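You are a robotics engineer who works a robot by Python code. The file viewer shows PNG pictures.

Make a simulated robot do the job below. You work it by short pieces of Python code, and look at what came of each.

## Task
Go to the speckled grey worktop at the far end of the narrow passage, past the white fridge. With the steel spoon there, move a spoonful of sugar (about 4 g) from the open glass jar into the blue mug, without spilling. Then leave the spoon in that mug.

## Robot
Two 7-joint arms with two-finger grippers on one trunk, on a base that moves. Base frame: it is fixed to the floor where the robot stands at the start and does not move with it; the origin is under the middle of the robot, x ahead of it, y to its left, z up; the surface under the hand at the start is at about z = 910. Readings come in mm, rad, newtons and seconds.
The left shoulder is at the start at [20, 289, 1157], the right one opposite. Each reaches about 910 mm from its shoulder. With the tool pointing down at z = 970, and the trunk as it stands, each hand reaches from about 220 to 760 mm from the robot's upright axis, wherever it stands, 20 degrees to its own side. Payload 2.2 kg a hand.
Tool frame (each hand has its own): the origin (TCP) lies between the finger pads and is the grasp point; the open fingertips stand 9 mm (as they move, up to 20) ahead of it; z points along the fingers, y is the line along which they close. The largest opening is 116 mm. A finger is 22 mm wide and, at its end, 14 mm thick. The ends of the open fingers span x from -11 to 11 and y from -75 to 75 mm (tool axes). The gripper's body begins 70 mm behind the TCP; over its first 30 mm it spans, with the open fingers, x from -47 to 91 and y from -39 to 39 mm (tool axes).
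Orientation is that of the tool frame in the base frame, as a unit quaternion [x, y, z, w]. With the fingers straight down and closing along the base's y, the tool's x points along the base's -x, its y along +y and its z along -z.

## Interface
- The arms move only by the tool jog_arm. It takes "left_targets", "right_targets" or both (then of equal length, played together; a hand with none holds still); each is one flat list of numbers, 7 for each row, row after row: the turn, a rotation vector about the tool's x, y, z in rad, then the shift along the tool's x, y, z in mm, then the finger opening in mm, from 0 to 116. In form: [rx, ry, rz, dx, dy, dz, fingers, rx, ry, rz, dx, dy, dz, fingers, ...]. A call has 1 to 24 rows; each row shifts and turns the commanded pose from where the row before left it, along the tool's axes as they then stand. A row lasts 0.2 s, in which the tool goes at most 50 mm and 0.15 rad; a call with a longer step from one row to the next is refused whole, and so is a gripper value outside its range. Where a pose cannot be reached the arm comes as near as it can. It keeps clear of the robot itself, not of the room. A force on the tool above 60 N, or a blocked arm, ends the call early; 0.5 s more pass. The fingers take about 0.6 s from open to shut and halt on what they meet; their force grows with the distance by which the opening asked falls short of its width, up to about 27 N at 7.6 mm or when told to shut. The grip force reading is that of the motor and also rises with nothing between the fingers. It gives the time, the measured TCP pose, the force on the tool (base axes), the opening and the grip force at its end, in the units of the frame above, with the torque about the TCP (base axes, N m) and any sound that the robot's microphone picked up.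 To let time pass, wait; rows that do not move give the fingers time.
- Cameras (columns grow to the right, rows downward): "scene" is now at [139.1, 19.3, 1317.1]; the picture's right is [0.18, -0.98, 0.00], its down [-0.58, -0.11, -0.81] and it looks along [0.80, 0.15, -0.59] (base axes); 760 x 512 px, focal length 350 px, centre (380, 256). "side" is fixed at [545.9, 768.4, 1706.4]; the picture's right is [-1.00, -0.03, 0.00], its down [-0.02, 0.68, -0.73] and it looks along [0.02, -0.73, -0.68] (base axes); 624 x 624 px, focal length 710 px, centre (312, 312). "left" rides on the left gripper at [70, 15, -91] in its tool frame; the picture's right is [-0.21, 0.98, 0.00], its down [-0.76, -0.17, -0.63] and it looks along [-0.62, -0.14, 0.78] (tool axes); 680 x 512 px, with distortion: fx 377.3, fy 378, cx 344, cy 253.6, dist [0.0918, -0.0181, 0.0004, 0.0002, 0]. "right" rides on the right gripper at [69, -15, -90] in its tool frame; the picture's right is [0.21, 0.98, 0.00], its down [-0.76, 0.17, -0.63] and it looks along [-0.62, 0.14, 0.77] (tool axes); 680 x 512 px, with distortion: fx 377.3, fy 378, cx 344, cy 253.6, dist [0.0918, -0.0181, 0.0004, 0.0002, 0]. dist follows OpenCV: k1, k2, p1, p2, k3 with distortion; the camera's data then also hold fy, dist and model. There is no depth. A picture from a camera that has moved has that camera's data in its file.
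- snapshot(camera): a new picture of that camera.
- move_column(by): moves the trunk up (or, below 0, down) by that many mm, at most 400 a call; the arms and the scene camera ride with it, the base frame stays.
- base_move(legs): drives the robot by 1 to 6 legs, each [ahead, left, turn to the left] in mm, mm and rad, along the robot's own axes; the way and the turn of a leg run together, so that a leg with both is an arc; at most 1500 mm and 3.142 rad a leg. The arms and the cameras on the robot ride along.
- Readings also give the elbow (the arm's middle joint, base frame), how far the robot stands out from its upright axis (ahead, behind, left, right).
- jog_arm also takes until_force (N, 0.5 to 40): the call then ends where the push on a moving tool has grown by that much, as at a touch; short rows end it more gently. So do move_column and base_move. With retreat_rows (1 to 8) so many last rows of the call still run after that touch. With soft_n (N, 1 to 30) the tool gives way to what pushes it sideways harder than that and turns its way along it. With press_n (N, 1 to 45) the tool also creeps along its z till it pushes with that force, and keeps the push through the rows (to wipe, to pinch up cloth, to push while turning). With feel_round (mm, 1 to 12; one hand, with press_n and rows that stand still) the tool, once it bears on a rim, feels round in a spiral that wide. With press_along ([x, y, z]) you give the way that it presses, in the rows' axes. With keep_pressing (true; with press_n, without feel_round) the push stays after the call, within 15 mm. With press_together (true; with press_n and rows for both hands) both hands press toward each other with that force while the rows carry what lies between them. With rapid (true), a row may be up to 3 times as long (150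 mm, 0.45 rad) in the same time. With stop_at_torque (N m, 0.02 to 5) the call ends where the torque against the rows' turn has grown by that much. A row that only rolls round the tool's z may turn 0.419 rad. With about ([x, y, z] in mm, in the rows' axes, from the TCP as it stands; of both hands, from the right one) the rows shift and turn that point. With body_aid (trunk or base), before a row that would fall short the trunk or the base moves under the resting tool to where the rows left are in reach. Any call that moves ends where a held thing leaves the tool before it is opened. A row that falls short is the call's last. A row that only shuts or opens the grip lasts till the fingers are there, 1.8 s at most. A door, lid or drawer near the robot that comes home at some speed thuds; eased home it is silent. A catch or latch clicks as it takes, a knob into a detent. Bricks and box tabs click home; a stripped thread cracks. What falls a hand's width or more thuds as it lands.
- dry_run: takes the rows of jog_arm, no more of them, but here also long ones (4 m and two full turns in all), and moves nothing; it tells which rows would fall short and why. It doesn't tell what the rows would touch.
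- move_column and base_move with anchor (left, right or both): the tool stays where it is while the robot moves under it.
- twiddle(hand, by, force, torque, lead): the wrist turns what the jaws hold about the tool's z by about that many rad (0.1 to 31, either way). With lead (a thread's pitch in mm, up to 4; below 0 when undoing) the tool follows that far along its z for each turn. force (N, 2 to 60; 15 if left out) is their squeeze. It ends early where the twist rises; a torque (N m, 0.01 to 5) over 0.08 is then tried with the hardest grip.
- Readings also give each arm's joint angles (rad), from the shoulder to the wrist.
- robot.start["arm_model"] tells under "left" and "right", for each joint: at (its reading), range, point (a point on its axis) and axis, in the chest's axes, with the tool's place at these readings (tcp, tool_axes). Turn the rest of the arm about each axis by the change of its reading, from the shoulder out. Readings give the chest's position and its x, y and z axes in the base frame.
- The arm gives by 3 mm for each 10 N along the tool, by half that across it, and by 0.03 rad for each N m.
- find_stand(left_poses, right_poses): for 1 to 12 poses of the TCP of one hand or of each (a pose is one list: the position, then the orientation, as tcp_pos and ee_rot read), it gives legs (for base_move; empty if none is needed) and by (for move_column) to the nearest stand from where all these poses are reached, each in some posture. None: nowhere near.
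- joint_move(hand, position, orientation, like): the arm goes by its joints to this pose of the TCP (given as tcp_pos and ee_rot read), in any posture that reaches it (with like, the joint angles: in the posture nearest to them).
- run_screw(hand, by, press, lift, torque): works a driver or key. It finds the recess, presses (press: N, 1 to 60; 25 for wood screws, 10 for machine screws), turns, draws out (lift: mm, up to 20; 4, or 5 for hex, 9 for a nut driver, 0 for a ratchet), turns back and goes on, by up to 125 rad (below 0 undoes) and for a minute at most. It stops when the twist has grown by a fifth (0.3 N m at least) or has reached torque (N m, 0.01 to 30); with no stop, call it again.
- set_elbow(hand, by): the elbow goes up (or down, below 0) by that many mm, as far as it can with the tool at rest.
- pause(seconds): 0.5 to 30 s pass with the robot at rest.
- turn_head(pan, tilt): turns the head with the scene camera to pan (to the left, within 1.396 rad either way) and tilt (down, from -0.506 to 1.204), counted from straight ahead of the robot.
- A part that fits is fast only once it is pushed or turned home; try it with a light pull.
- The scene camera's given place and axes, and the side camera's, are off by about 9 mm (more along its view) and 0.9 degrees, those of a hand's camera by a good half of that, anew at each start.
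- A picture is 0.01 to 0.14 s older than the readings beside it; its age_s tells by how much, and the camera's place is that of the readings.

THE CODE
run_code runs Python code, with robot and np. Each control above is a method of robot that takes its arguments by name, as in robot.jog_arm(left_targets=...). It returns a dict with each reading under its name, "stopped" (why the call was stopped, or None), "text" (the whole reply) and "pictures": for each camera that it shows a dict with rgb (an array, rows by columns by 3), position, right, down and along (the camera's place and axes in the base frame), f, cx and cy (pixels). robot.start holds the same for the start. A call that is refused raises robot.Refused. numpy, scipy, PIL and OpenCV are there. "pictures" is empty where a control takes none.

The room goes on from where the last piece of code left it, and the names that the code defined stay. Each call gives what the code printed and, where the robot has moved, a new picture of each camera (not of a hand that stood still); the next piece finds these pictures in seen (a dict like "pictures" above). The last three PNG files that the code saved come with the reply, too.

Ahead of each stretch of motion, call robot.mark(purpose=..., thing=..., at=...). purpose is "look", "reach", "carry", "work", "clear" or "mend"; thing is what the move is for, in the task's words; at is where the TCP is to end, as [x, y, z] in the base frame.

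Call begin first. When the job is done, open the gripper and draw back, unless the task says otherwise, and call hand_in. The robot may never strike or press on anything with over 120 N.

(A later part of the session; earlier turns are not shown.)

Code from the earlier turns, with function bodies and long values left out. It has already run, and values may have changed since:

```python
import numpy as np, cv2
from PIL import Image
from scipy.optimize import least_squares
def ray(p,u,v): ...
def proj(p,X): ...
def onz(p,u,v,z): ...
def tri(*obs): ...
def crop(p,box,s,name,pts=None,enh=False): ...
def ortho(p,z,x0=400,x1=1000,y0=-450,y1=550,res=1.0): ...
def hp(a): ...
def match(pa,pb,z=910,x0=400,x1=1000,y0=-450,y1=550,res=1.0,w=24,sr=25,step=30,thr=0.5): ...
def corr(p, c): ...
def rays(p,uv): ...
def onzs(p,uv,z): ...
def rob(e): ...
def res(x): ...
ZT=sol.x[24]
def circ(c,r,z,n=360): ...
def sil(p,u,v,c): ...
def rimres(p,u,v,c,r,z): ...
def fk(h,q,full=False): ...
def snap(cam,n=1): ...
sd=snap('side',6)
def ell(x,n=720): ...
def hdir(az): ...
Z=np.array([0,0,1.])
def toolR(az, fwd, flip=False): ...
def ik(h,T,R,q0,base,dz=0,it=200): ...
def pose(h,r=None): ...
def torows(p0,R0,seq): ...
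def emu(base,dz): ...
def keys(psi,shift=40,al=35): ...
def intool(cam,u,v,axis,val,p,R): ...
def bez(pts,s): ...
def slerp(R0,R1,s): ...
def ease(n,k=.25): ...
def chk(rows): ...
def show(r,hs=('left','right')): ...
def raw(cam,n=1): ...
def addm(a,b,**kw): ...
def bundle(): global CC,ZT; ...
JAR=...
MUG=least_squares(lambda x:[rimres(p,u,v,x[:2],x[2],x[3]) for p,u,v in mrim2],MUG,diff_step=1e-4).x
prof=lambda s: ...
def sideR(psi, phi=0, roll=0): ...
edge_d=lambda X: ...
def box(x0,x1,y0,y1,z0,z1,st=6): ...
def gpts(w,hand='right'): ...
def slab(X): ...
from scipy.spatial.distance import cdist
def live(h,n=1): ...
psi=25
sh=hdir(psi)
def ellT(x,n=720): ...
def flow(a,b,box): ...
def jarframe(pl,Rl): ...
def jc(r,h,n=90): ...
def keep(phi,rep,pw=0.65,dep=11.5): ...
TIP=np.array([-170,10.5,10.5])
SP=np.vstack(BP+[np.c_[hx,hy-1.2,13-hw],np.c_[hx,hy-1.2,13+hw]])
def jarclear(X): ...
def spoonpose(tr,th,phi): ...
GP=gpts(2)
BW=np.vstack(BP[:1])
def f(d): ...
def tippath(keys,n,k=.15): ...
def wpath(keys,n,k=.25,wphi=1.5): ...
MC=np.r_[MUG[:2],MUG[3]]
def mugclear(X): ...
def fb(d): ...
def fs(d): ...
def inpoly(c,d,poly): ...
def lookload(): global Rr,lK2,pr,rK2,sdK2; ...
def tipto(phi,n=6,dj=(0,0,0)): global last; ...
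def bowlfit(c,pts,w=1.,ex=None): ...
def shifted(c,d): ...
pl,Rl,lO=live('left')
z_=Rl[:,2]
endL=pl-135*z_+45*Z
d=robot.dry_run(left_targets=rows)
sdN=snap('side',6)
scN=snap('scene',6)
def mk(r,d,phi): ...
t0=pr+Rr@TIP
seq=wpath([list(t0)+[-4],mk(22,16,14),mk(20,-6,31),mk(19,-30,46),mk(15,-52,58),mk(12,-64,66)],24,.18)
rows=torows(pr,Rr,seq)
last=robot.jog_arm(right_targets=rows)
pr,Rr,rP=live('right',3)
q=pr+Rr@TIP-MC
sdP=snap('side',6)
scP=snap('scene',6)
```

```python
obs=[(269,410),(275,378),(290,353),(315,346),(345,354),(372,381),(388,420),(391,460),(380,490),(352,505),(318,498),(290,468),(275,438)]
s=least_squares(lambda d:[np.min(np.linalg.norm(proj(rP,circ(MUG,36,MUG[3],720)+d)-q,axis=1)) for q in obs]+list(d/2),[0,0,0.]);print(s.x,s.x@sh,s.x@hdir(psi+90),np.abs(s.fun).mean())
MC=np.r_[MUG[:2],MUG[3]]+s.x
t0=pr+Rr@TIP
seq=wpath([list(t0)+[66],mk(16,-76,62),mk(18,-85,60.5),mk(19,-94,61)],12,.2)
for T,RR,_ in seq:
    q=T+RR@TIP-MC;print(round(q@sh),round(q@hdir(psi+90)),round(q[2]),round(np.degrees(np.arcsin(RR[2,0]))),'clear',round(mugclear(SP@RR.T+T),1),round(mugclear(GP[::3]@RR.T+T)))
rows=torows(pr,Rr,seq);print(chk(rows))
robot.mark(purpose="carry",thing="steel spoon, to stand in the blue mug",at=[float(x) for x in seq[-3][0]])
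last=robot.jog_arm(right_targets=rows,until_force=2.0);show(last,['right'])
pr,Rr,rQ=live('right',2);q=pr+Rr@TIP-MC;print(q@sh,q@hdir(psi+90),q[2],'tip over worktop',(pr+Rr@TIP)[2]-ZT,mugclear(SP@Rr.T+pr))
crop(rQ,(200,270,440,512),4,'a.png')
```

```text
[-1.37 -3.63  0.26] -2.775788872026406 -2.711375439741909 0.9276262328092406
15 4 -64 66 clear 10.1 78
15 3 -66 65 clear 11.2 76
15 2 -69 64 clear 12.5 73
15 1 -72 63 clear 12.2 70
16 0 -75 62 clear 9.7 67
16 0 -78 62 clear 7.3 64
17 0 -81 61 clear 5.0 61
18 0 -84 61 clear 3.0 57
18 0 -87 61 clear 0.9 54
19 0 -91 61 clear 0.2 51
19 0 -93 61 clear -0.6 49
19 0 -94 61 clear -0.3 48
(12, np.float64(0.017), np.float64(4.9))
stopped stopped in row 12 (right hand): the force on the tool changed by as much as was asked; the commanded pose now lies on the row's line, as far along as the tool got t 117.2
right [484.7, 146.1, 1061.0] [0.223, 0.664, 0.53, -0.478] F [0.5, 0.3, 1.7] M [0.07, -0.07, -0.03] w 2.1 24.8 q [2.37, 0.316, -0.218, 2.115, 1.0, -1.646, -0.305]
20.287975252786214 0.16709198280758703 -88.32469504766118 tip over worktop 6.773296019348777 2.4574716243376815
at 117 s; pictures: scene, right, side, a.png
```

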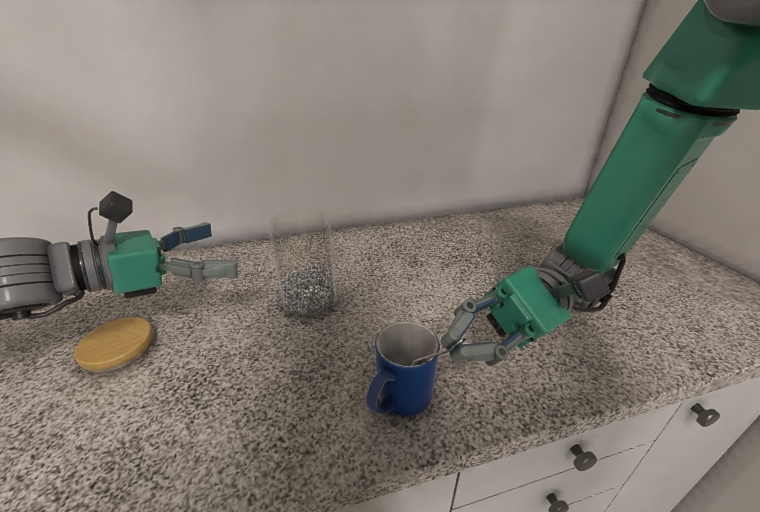

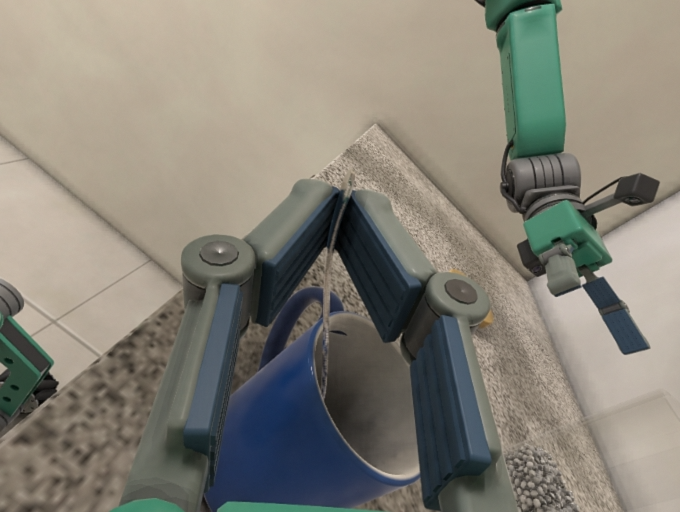

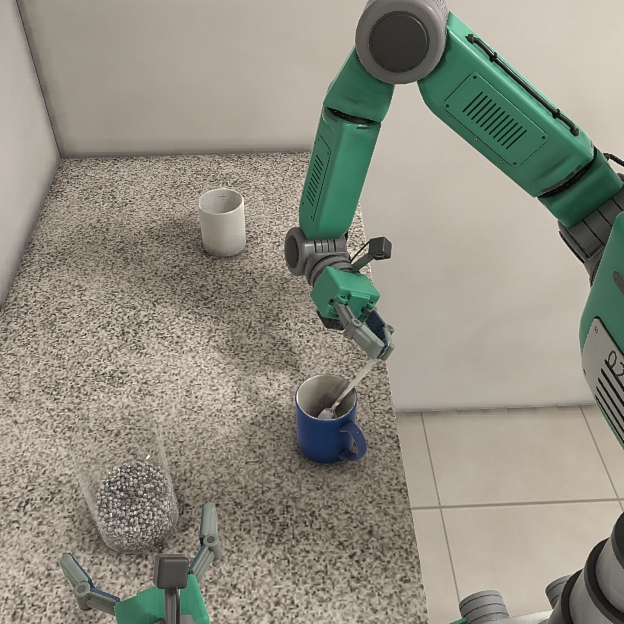

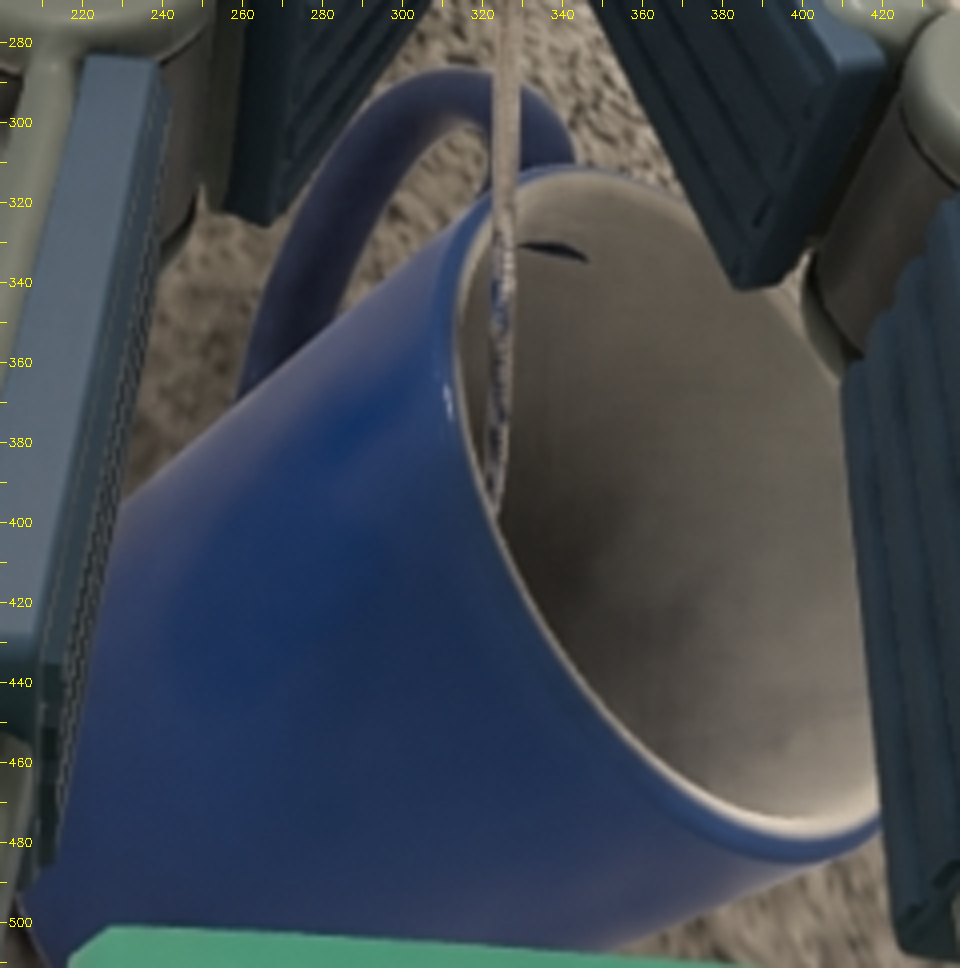

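```python
z_=Rr[:,2]
seq=[(pr+0.5*Z,Rr,5),(pr+0.5*Z,Rr,10),(pr+0.5*Z,Rr,18),(pr+0.5*Z,Rr,30),(pr+0.5*Z,Rr,44),(pr+0.5*Z,Rr,46)]+[(pr+0.5*Z-48*s*z_,Rr,46) for s in ease(6,.4)]
rows=torows(pr,Rr,seq);print(chk(rows));print(robot.dry_run(right_targets=rows)['text'])
robot.mark(purpose="clear",thing="steel spoon, left in the blue mug",at=[float(x) for x in seq[-1][0]])
last=robot.jog_arm(right_targets=rows);show(last,['right'])
```

```text
(12, np.float64(0.0), np.float64(11.8))
every row is in reach
stopped None t 122.6
right [500.7, 99.6, 1061.1] [0.225, 0.663, 0.529, -0.479] F [-0.8, 0.4, -0.2] M [0.05, -0.02, 0.02] w 44.4 0.2 q [2.361, 0.375, -0.295, 2.021, 0.918, -1.721, -0.267]
at 123 s; pictures: scene, right, side
```

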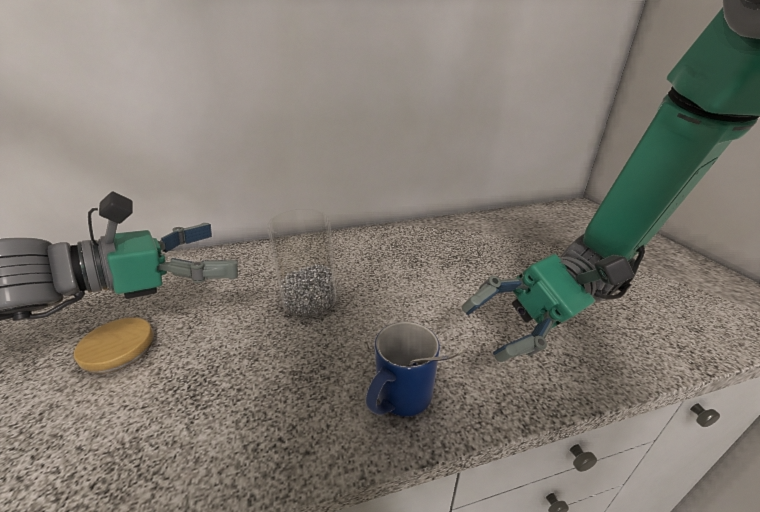

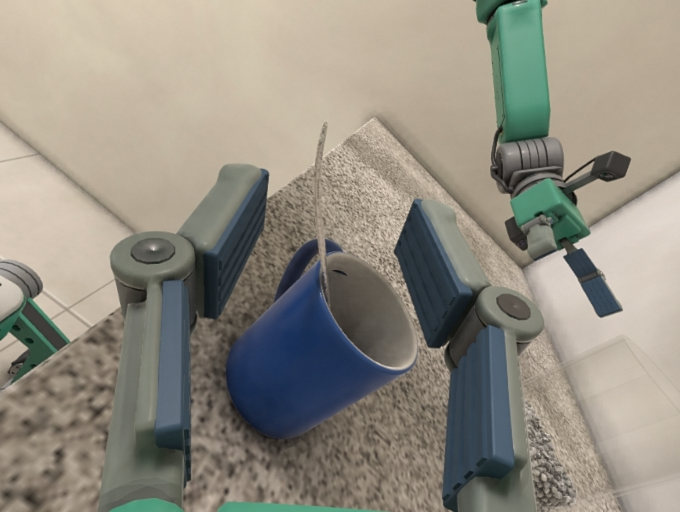

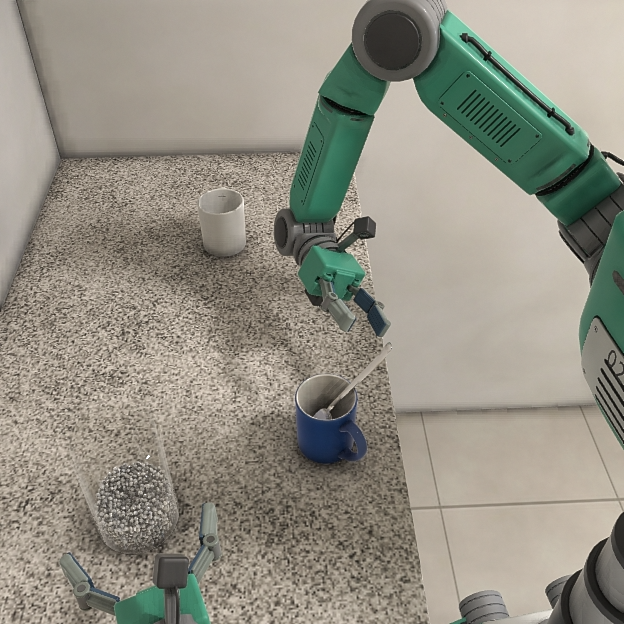

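```python
pr,Rr,_=live('right')
Rv=toolR(95,50,True);camw=np.r_[MUG[:2],1310]+15*sh-8*hdir(95);pv=camw-Rv@np.array([69,-15,-90]);print(pv,Rv)
seq=[(bez([pr,pr+[10,-10,110],pv],s),slerp(Rr,Rv,s),46+70*min(1,max(0,(s-.2)/.6))) for s in ease(13,.3)]
end_=np.array([470,155,1072.]);sl_=np.linspace(MC-80*Z+25*sh,end_,40)
print([round(cdist(gpts(w)[::3]@RR.T+T,sl_).min()) for T,RR,w in seq])
rows=torows(pr,Rr,seq);print(chk(rows));d=robot.dry_run(right_targets=rows);print(d['text'])
if 'every row' in d['text']:
    robot.mark(purpose="clear",thing="blue mug with the spoon and sugar",at=[float(x) for x in pv])
    last=robot.jog_arm(right_targets=rows);show(last)
    pr,Rr,rZ=live('right',10);c=proj(rZ,np.r_[MUG[:2],ZT+7])[0].astype(int)
    crop(rZ,(c[0]-55,c[1]-55,c[0]+55,c[1]+55),9,'a.png',enh=True)
    a=rZ['rgb'][c[1]-42:c[1]+42,c[0]-42:c[0]+42].astype(float);a=np.clip(((a-a.min())/(np.percentile(a,90)-a.min()))**.7*255,0,255).astype(np.uint8)
    Image.fromarray(cv2.resize(a,None,fx=12,fy=12,interpolation=cv2.INTER_CUBIC)).save('b.png')
```

```text
[ 572.99  210.9  1199.29] [[-0.06  1.   -0.07]
 [ 0.64  0.09  0.76]
 [ 0.77 -0.   -0.64]]
[50, 48, 48, 49, 54, 60, 68, 76, 87, 100, 112, 121, 126]
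(13, np.float64(0.099), np.float64(23.7))
every row is in reach
stopped None t 127.2
left [721.7, 427.1, 1069.1] [0.644, -0.412, 0.544, 0.346] F [0.1, -0.6, -0.7] M [-0.01, -0.01, -0.03] w 114.3 0.1 q [1.929, 0.361, 0.819, 1.401, 0.951, -0.625, 0.913]
right [572.9, 211.4, 1198.1] [0.613, 0.668, 0.285, -0.311] F [-0.7, 0.3, 0.5] M [0.0, 0.05, 0.01] w 114.4 0.0 q [2.866, -0.222, -0.302, 1.963, 1.176, -1.414, 0.942]
at 127 s; pictures: scene, right, side, a.png, b.png
```

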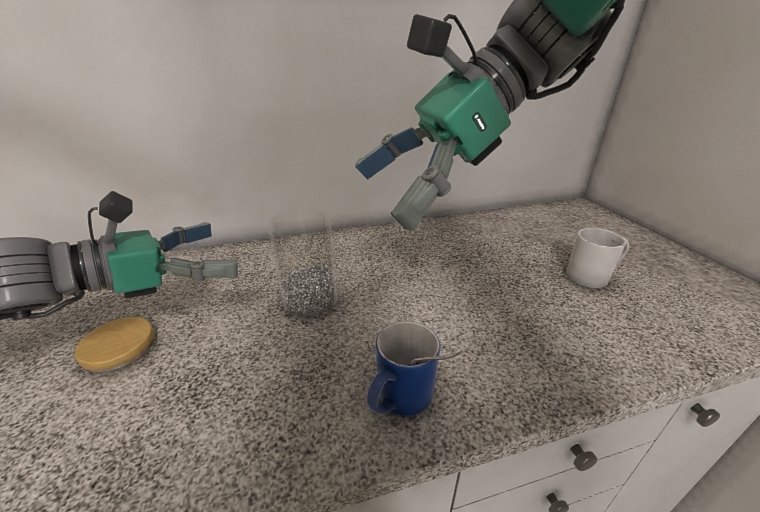

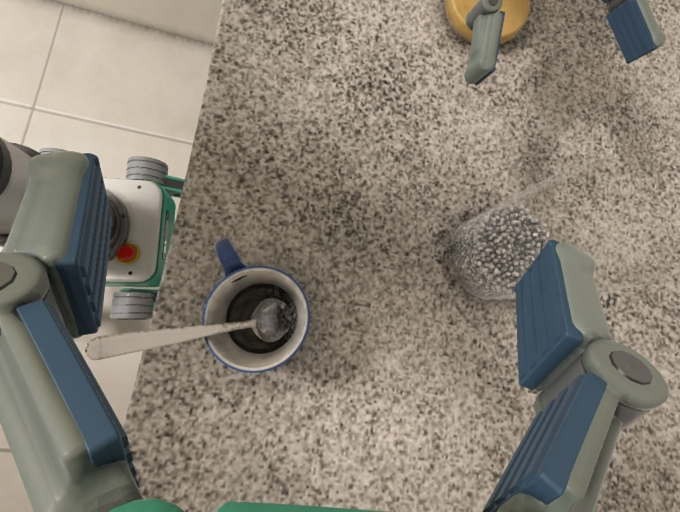

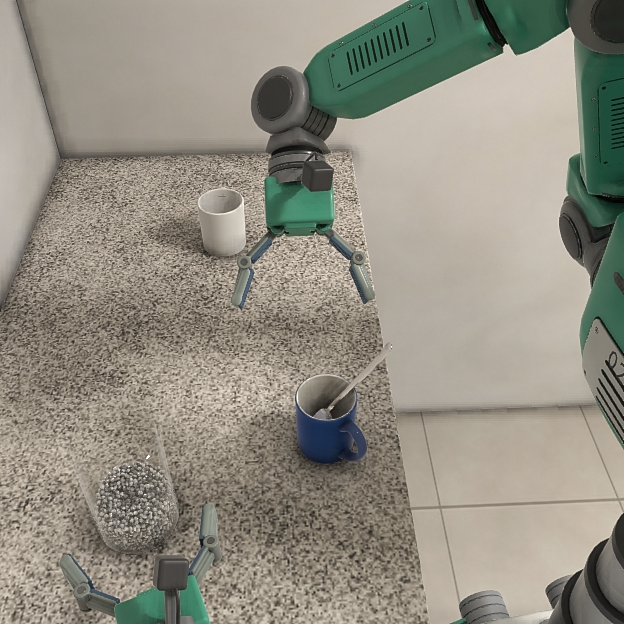

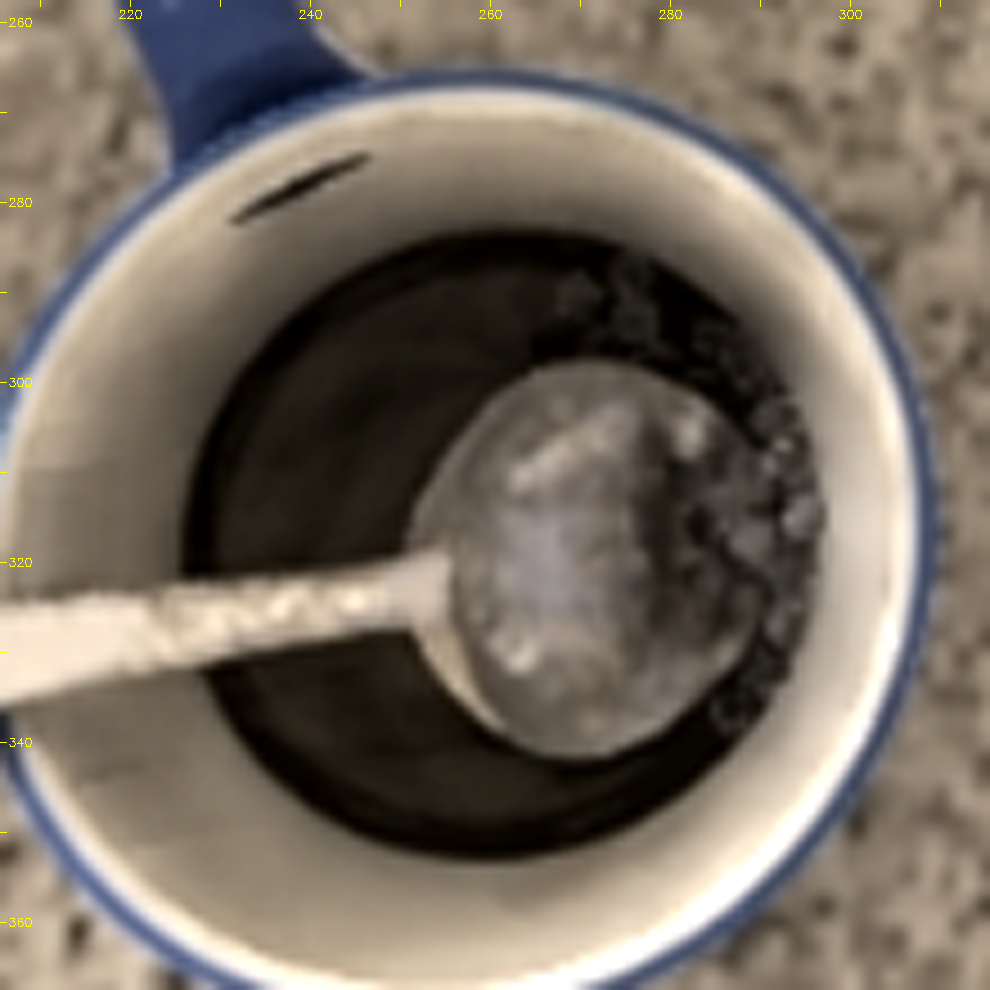

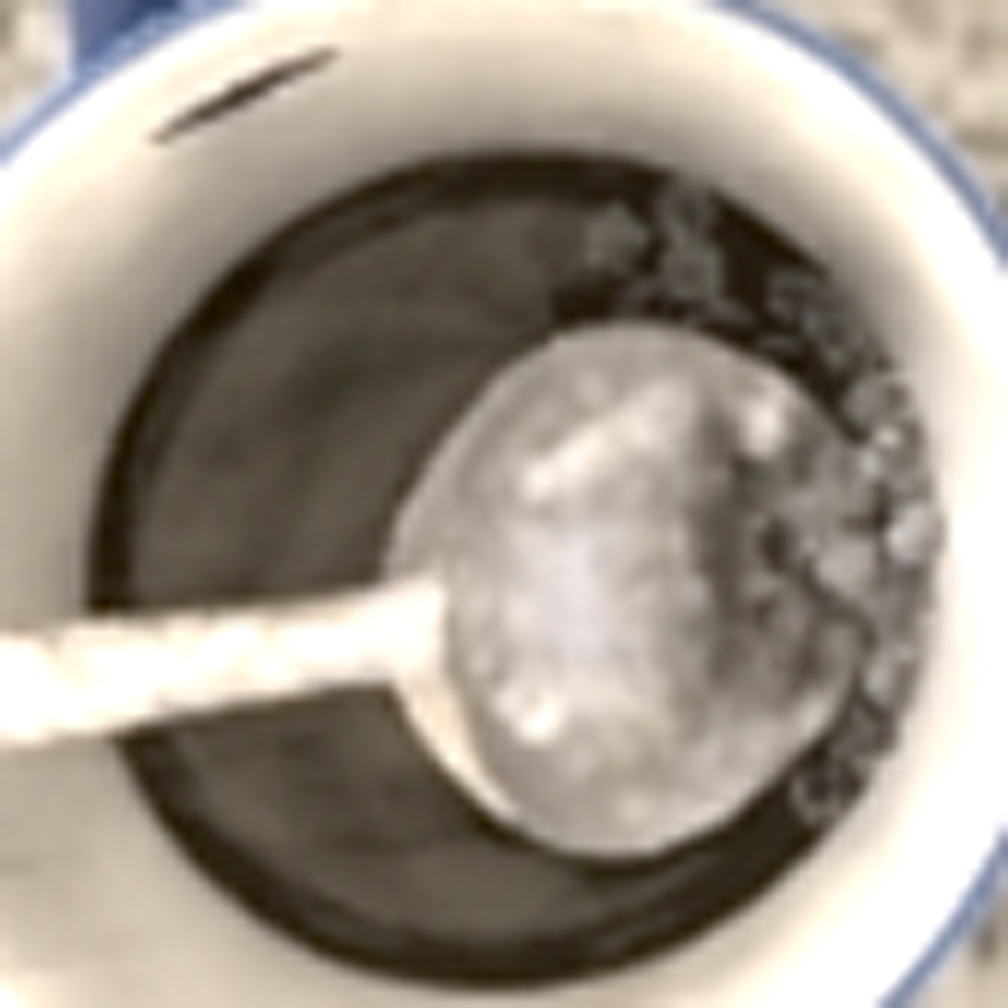

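```python
sdZ=snap('side',8)
def nrm(a):
    g=cv2.cvtColor(a,cv2.COLOR_RGB2GRAY).astype(np.float32);return g/cv2.GaussianBlur(g,(0,0),12)
A,B=nrm(sd['rgb']),nrm(sdZ['rgb']);df=cv2.GaussianBlur(np.abs(A-B),(0,0),1.2)
im=np.clip(df*600,0,255).astype(np.uint8)[150:624,0:440]
Image.fromarray(cv2.resize(im,None,fx=2,fy=2,interpolation=cv2.INTER_CUBIC)).save('a.png')
crop(rZ,(170,180,540,420),3,'b.png')
scZ=snap('scene',4)
crop(scZ,(250,195,480,430),4,'c.png',proj(scZ,np.vstack([circ(JAR,JAR[2],JAR[3],50),circ(JAR,JAR[2],ZT,50),circ(MUG,MUG[2],MUG[3],50)])))
```

```text
at 127 s; pictures: a.png, b.png, c.png
```

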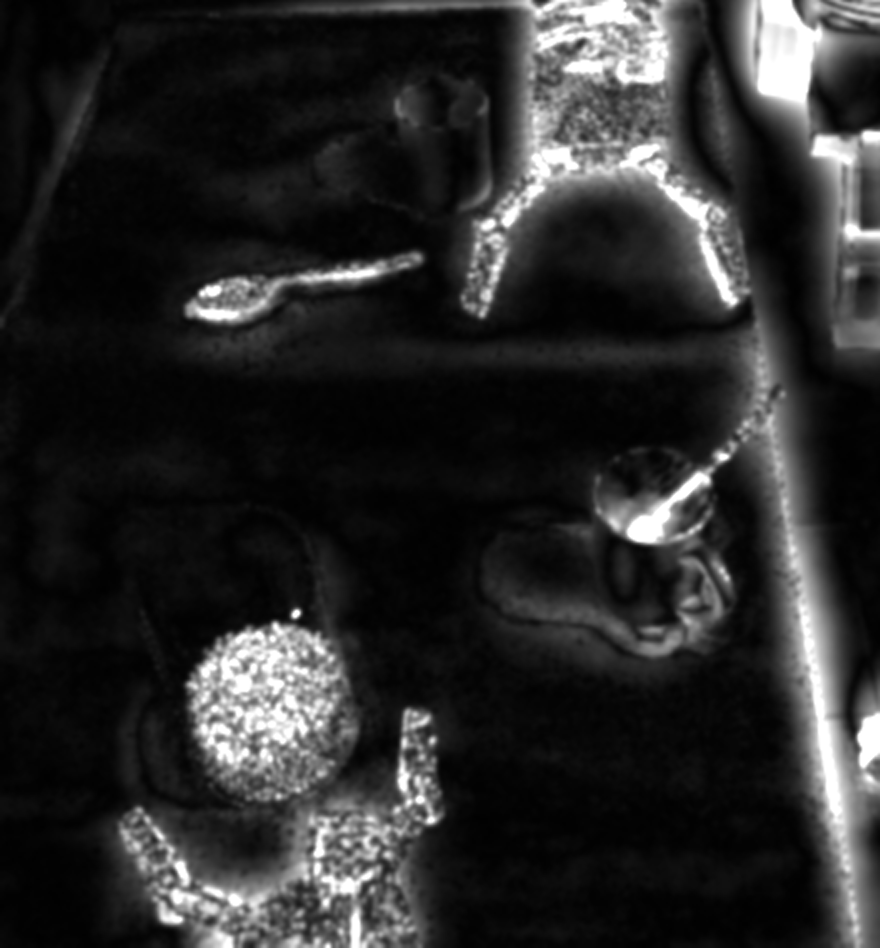

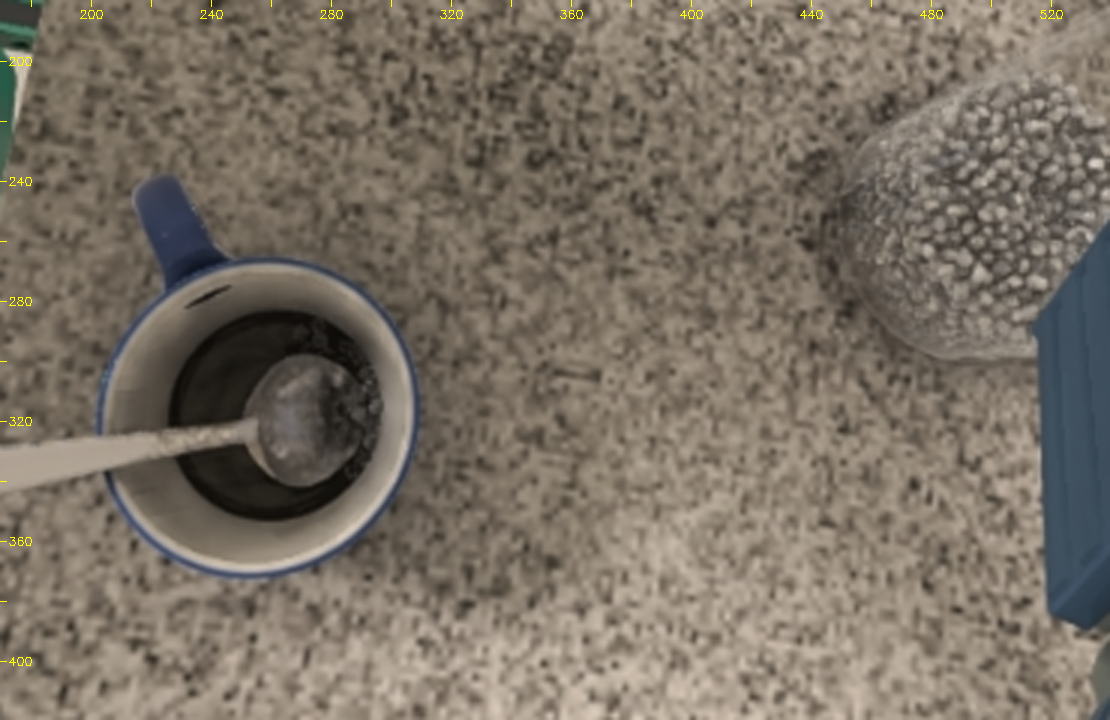

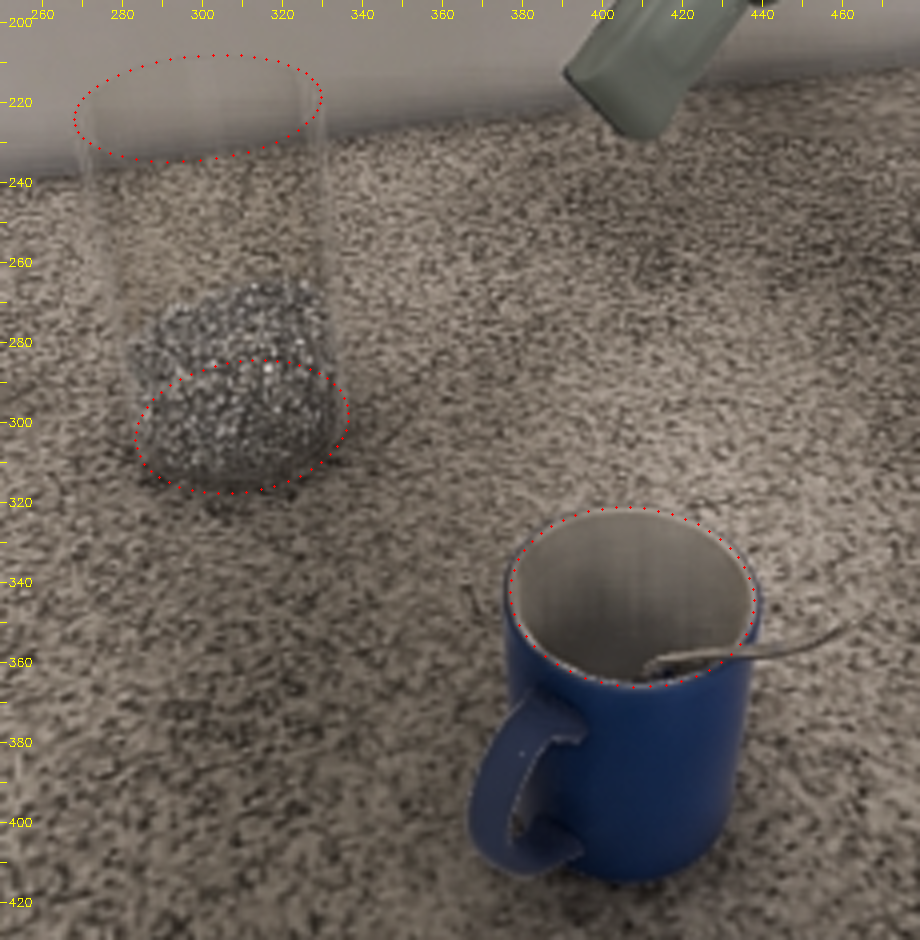

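Request:
hand_in()

```text
Handed in.
```

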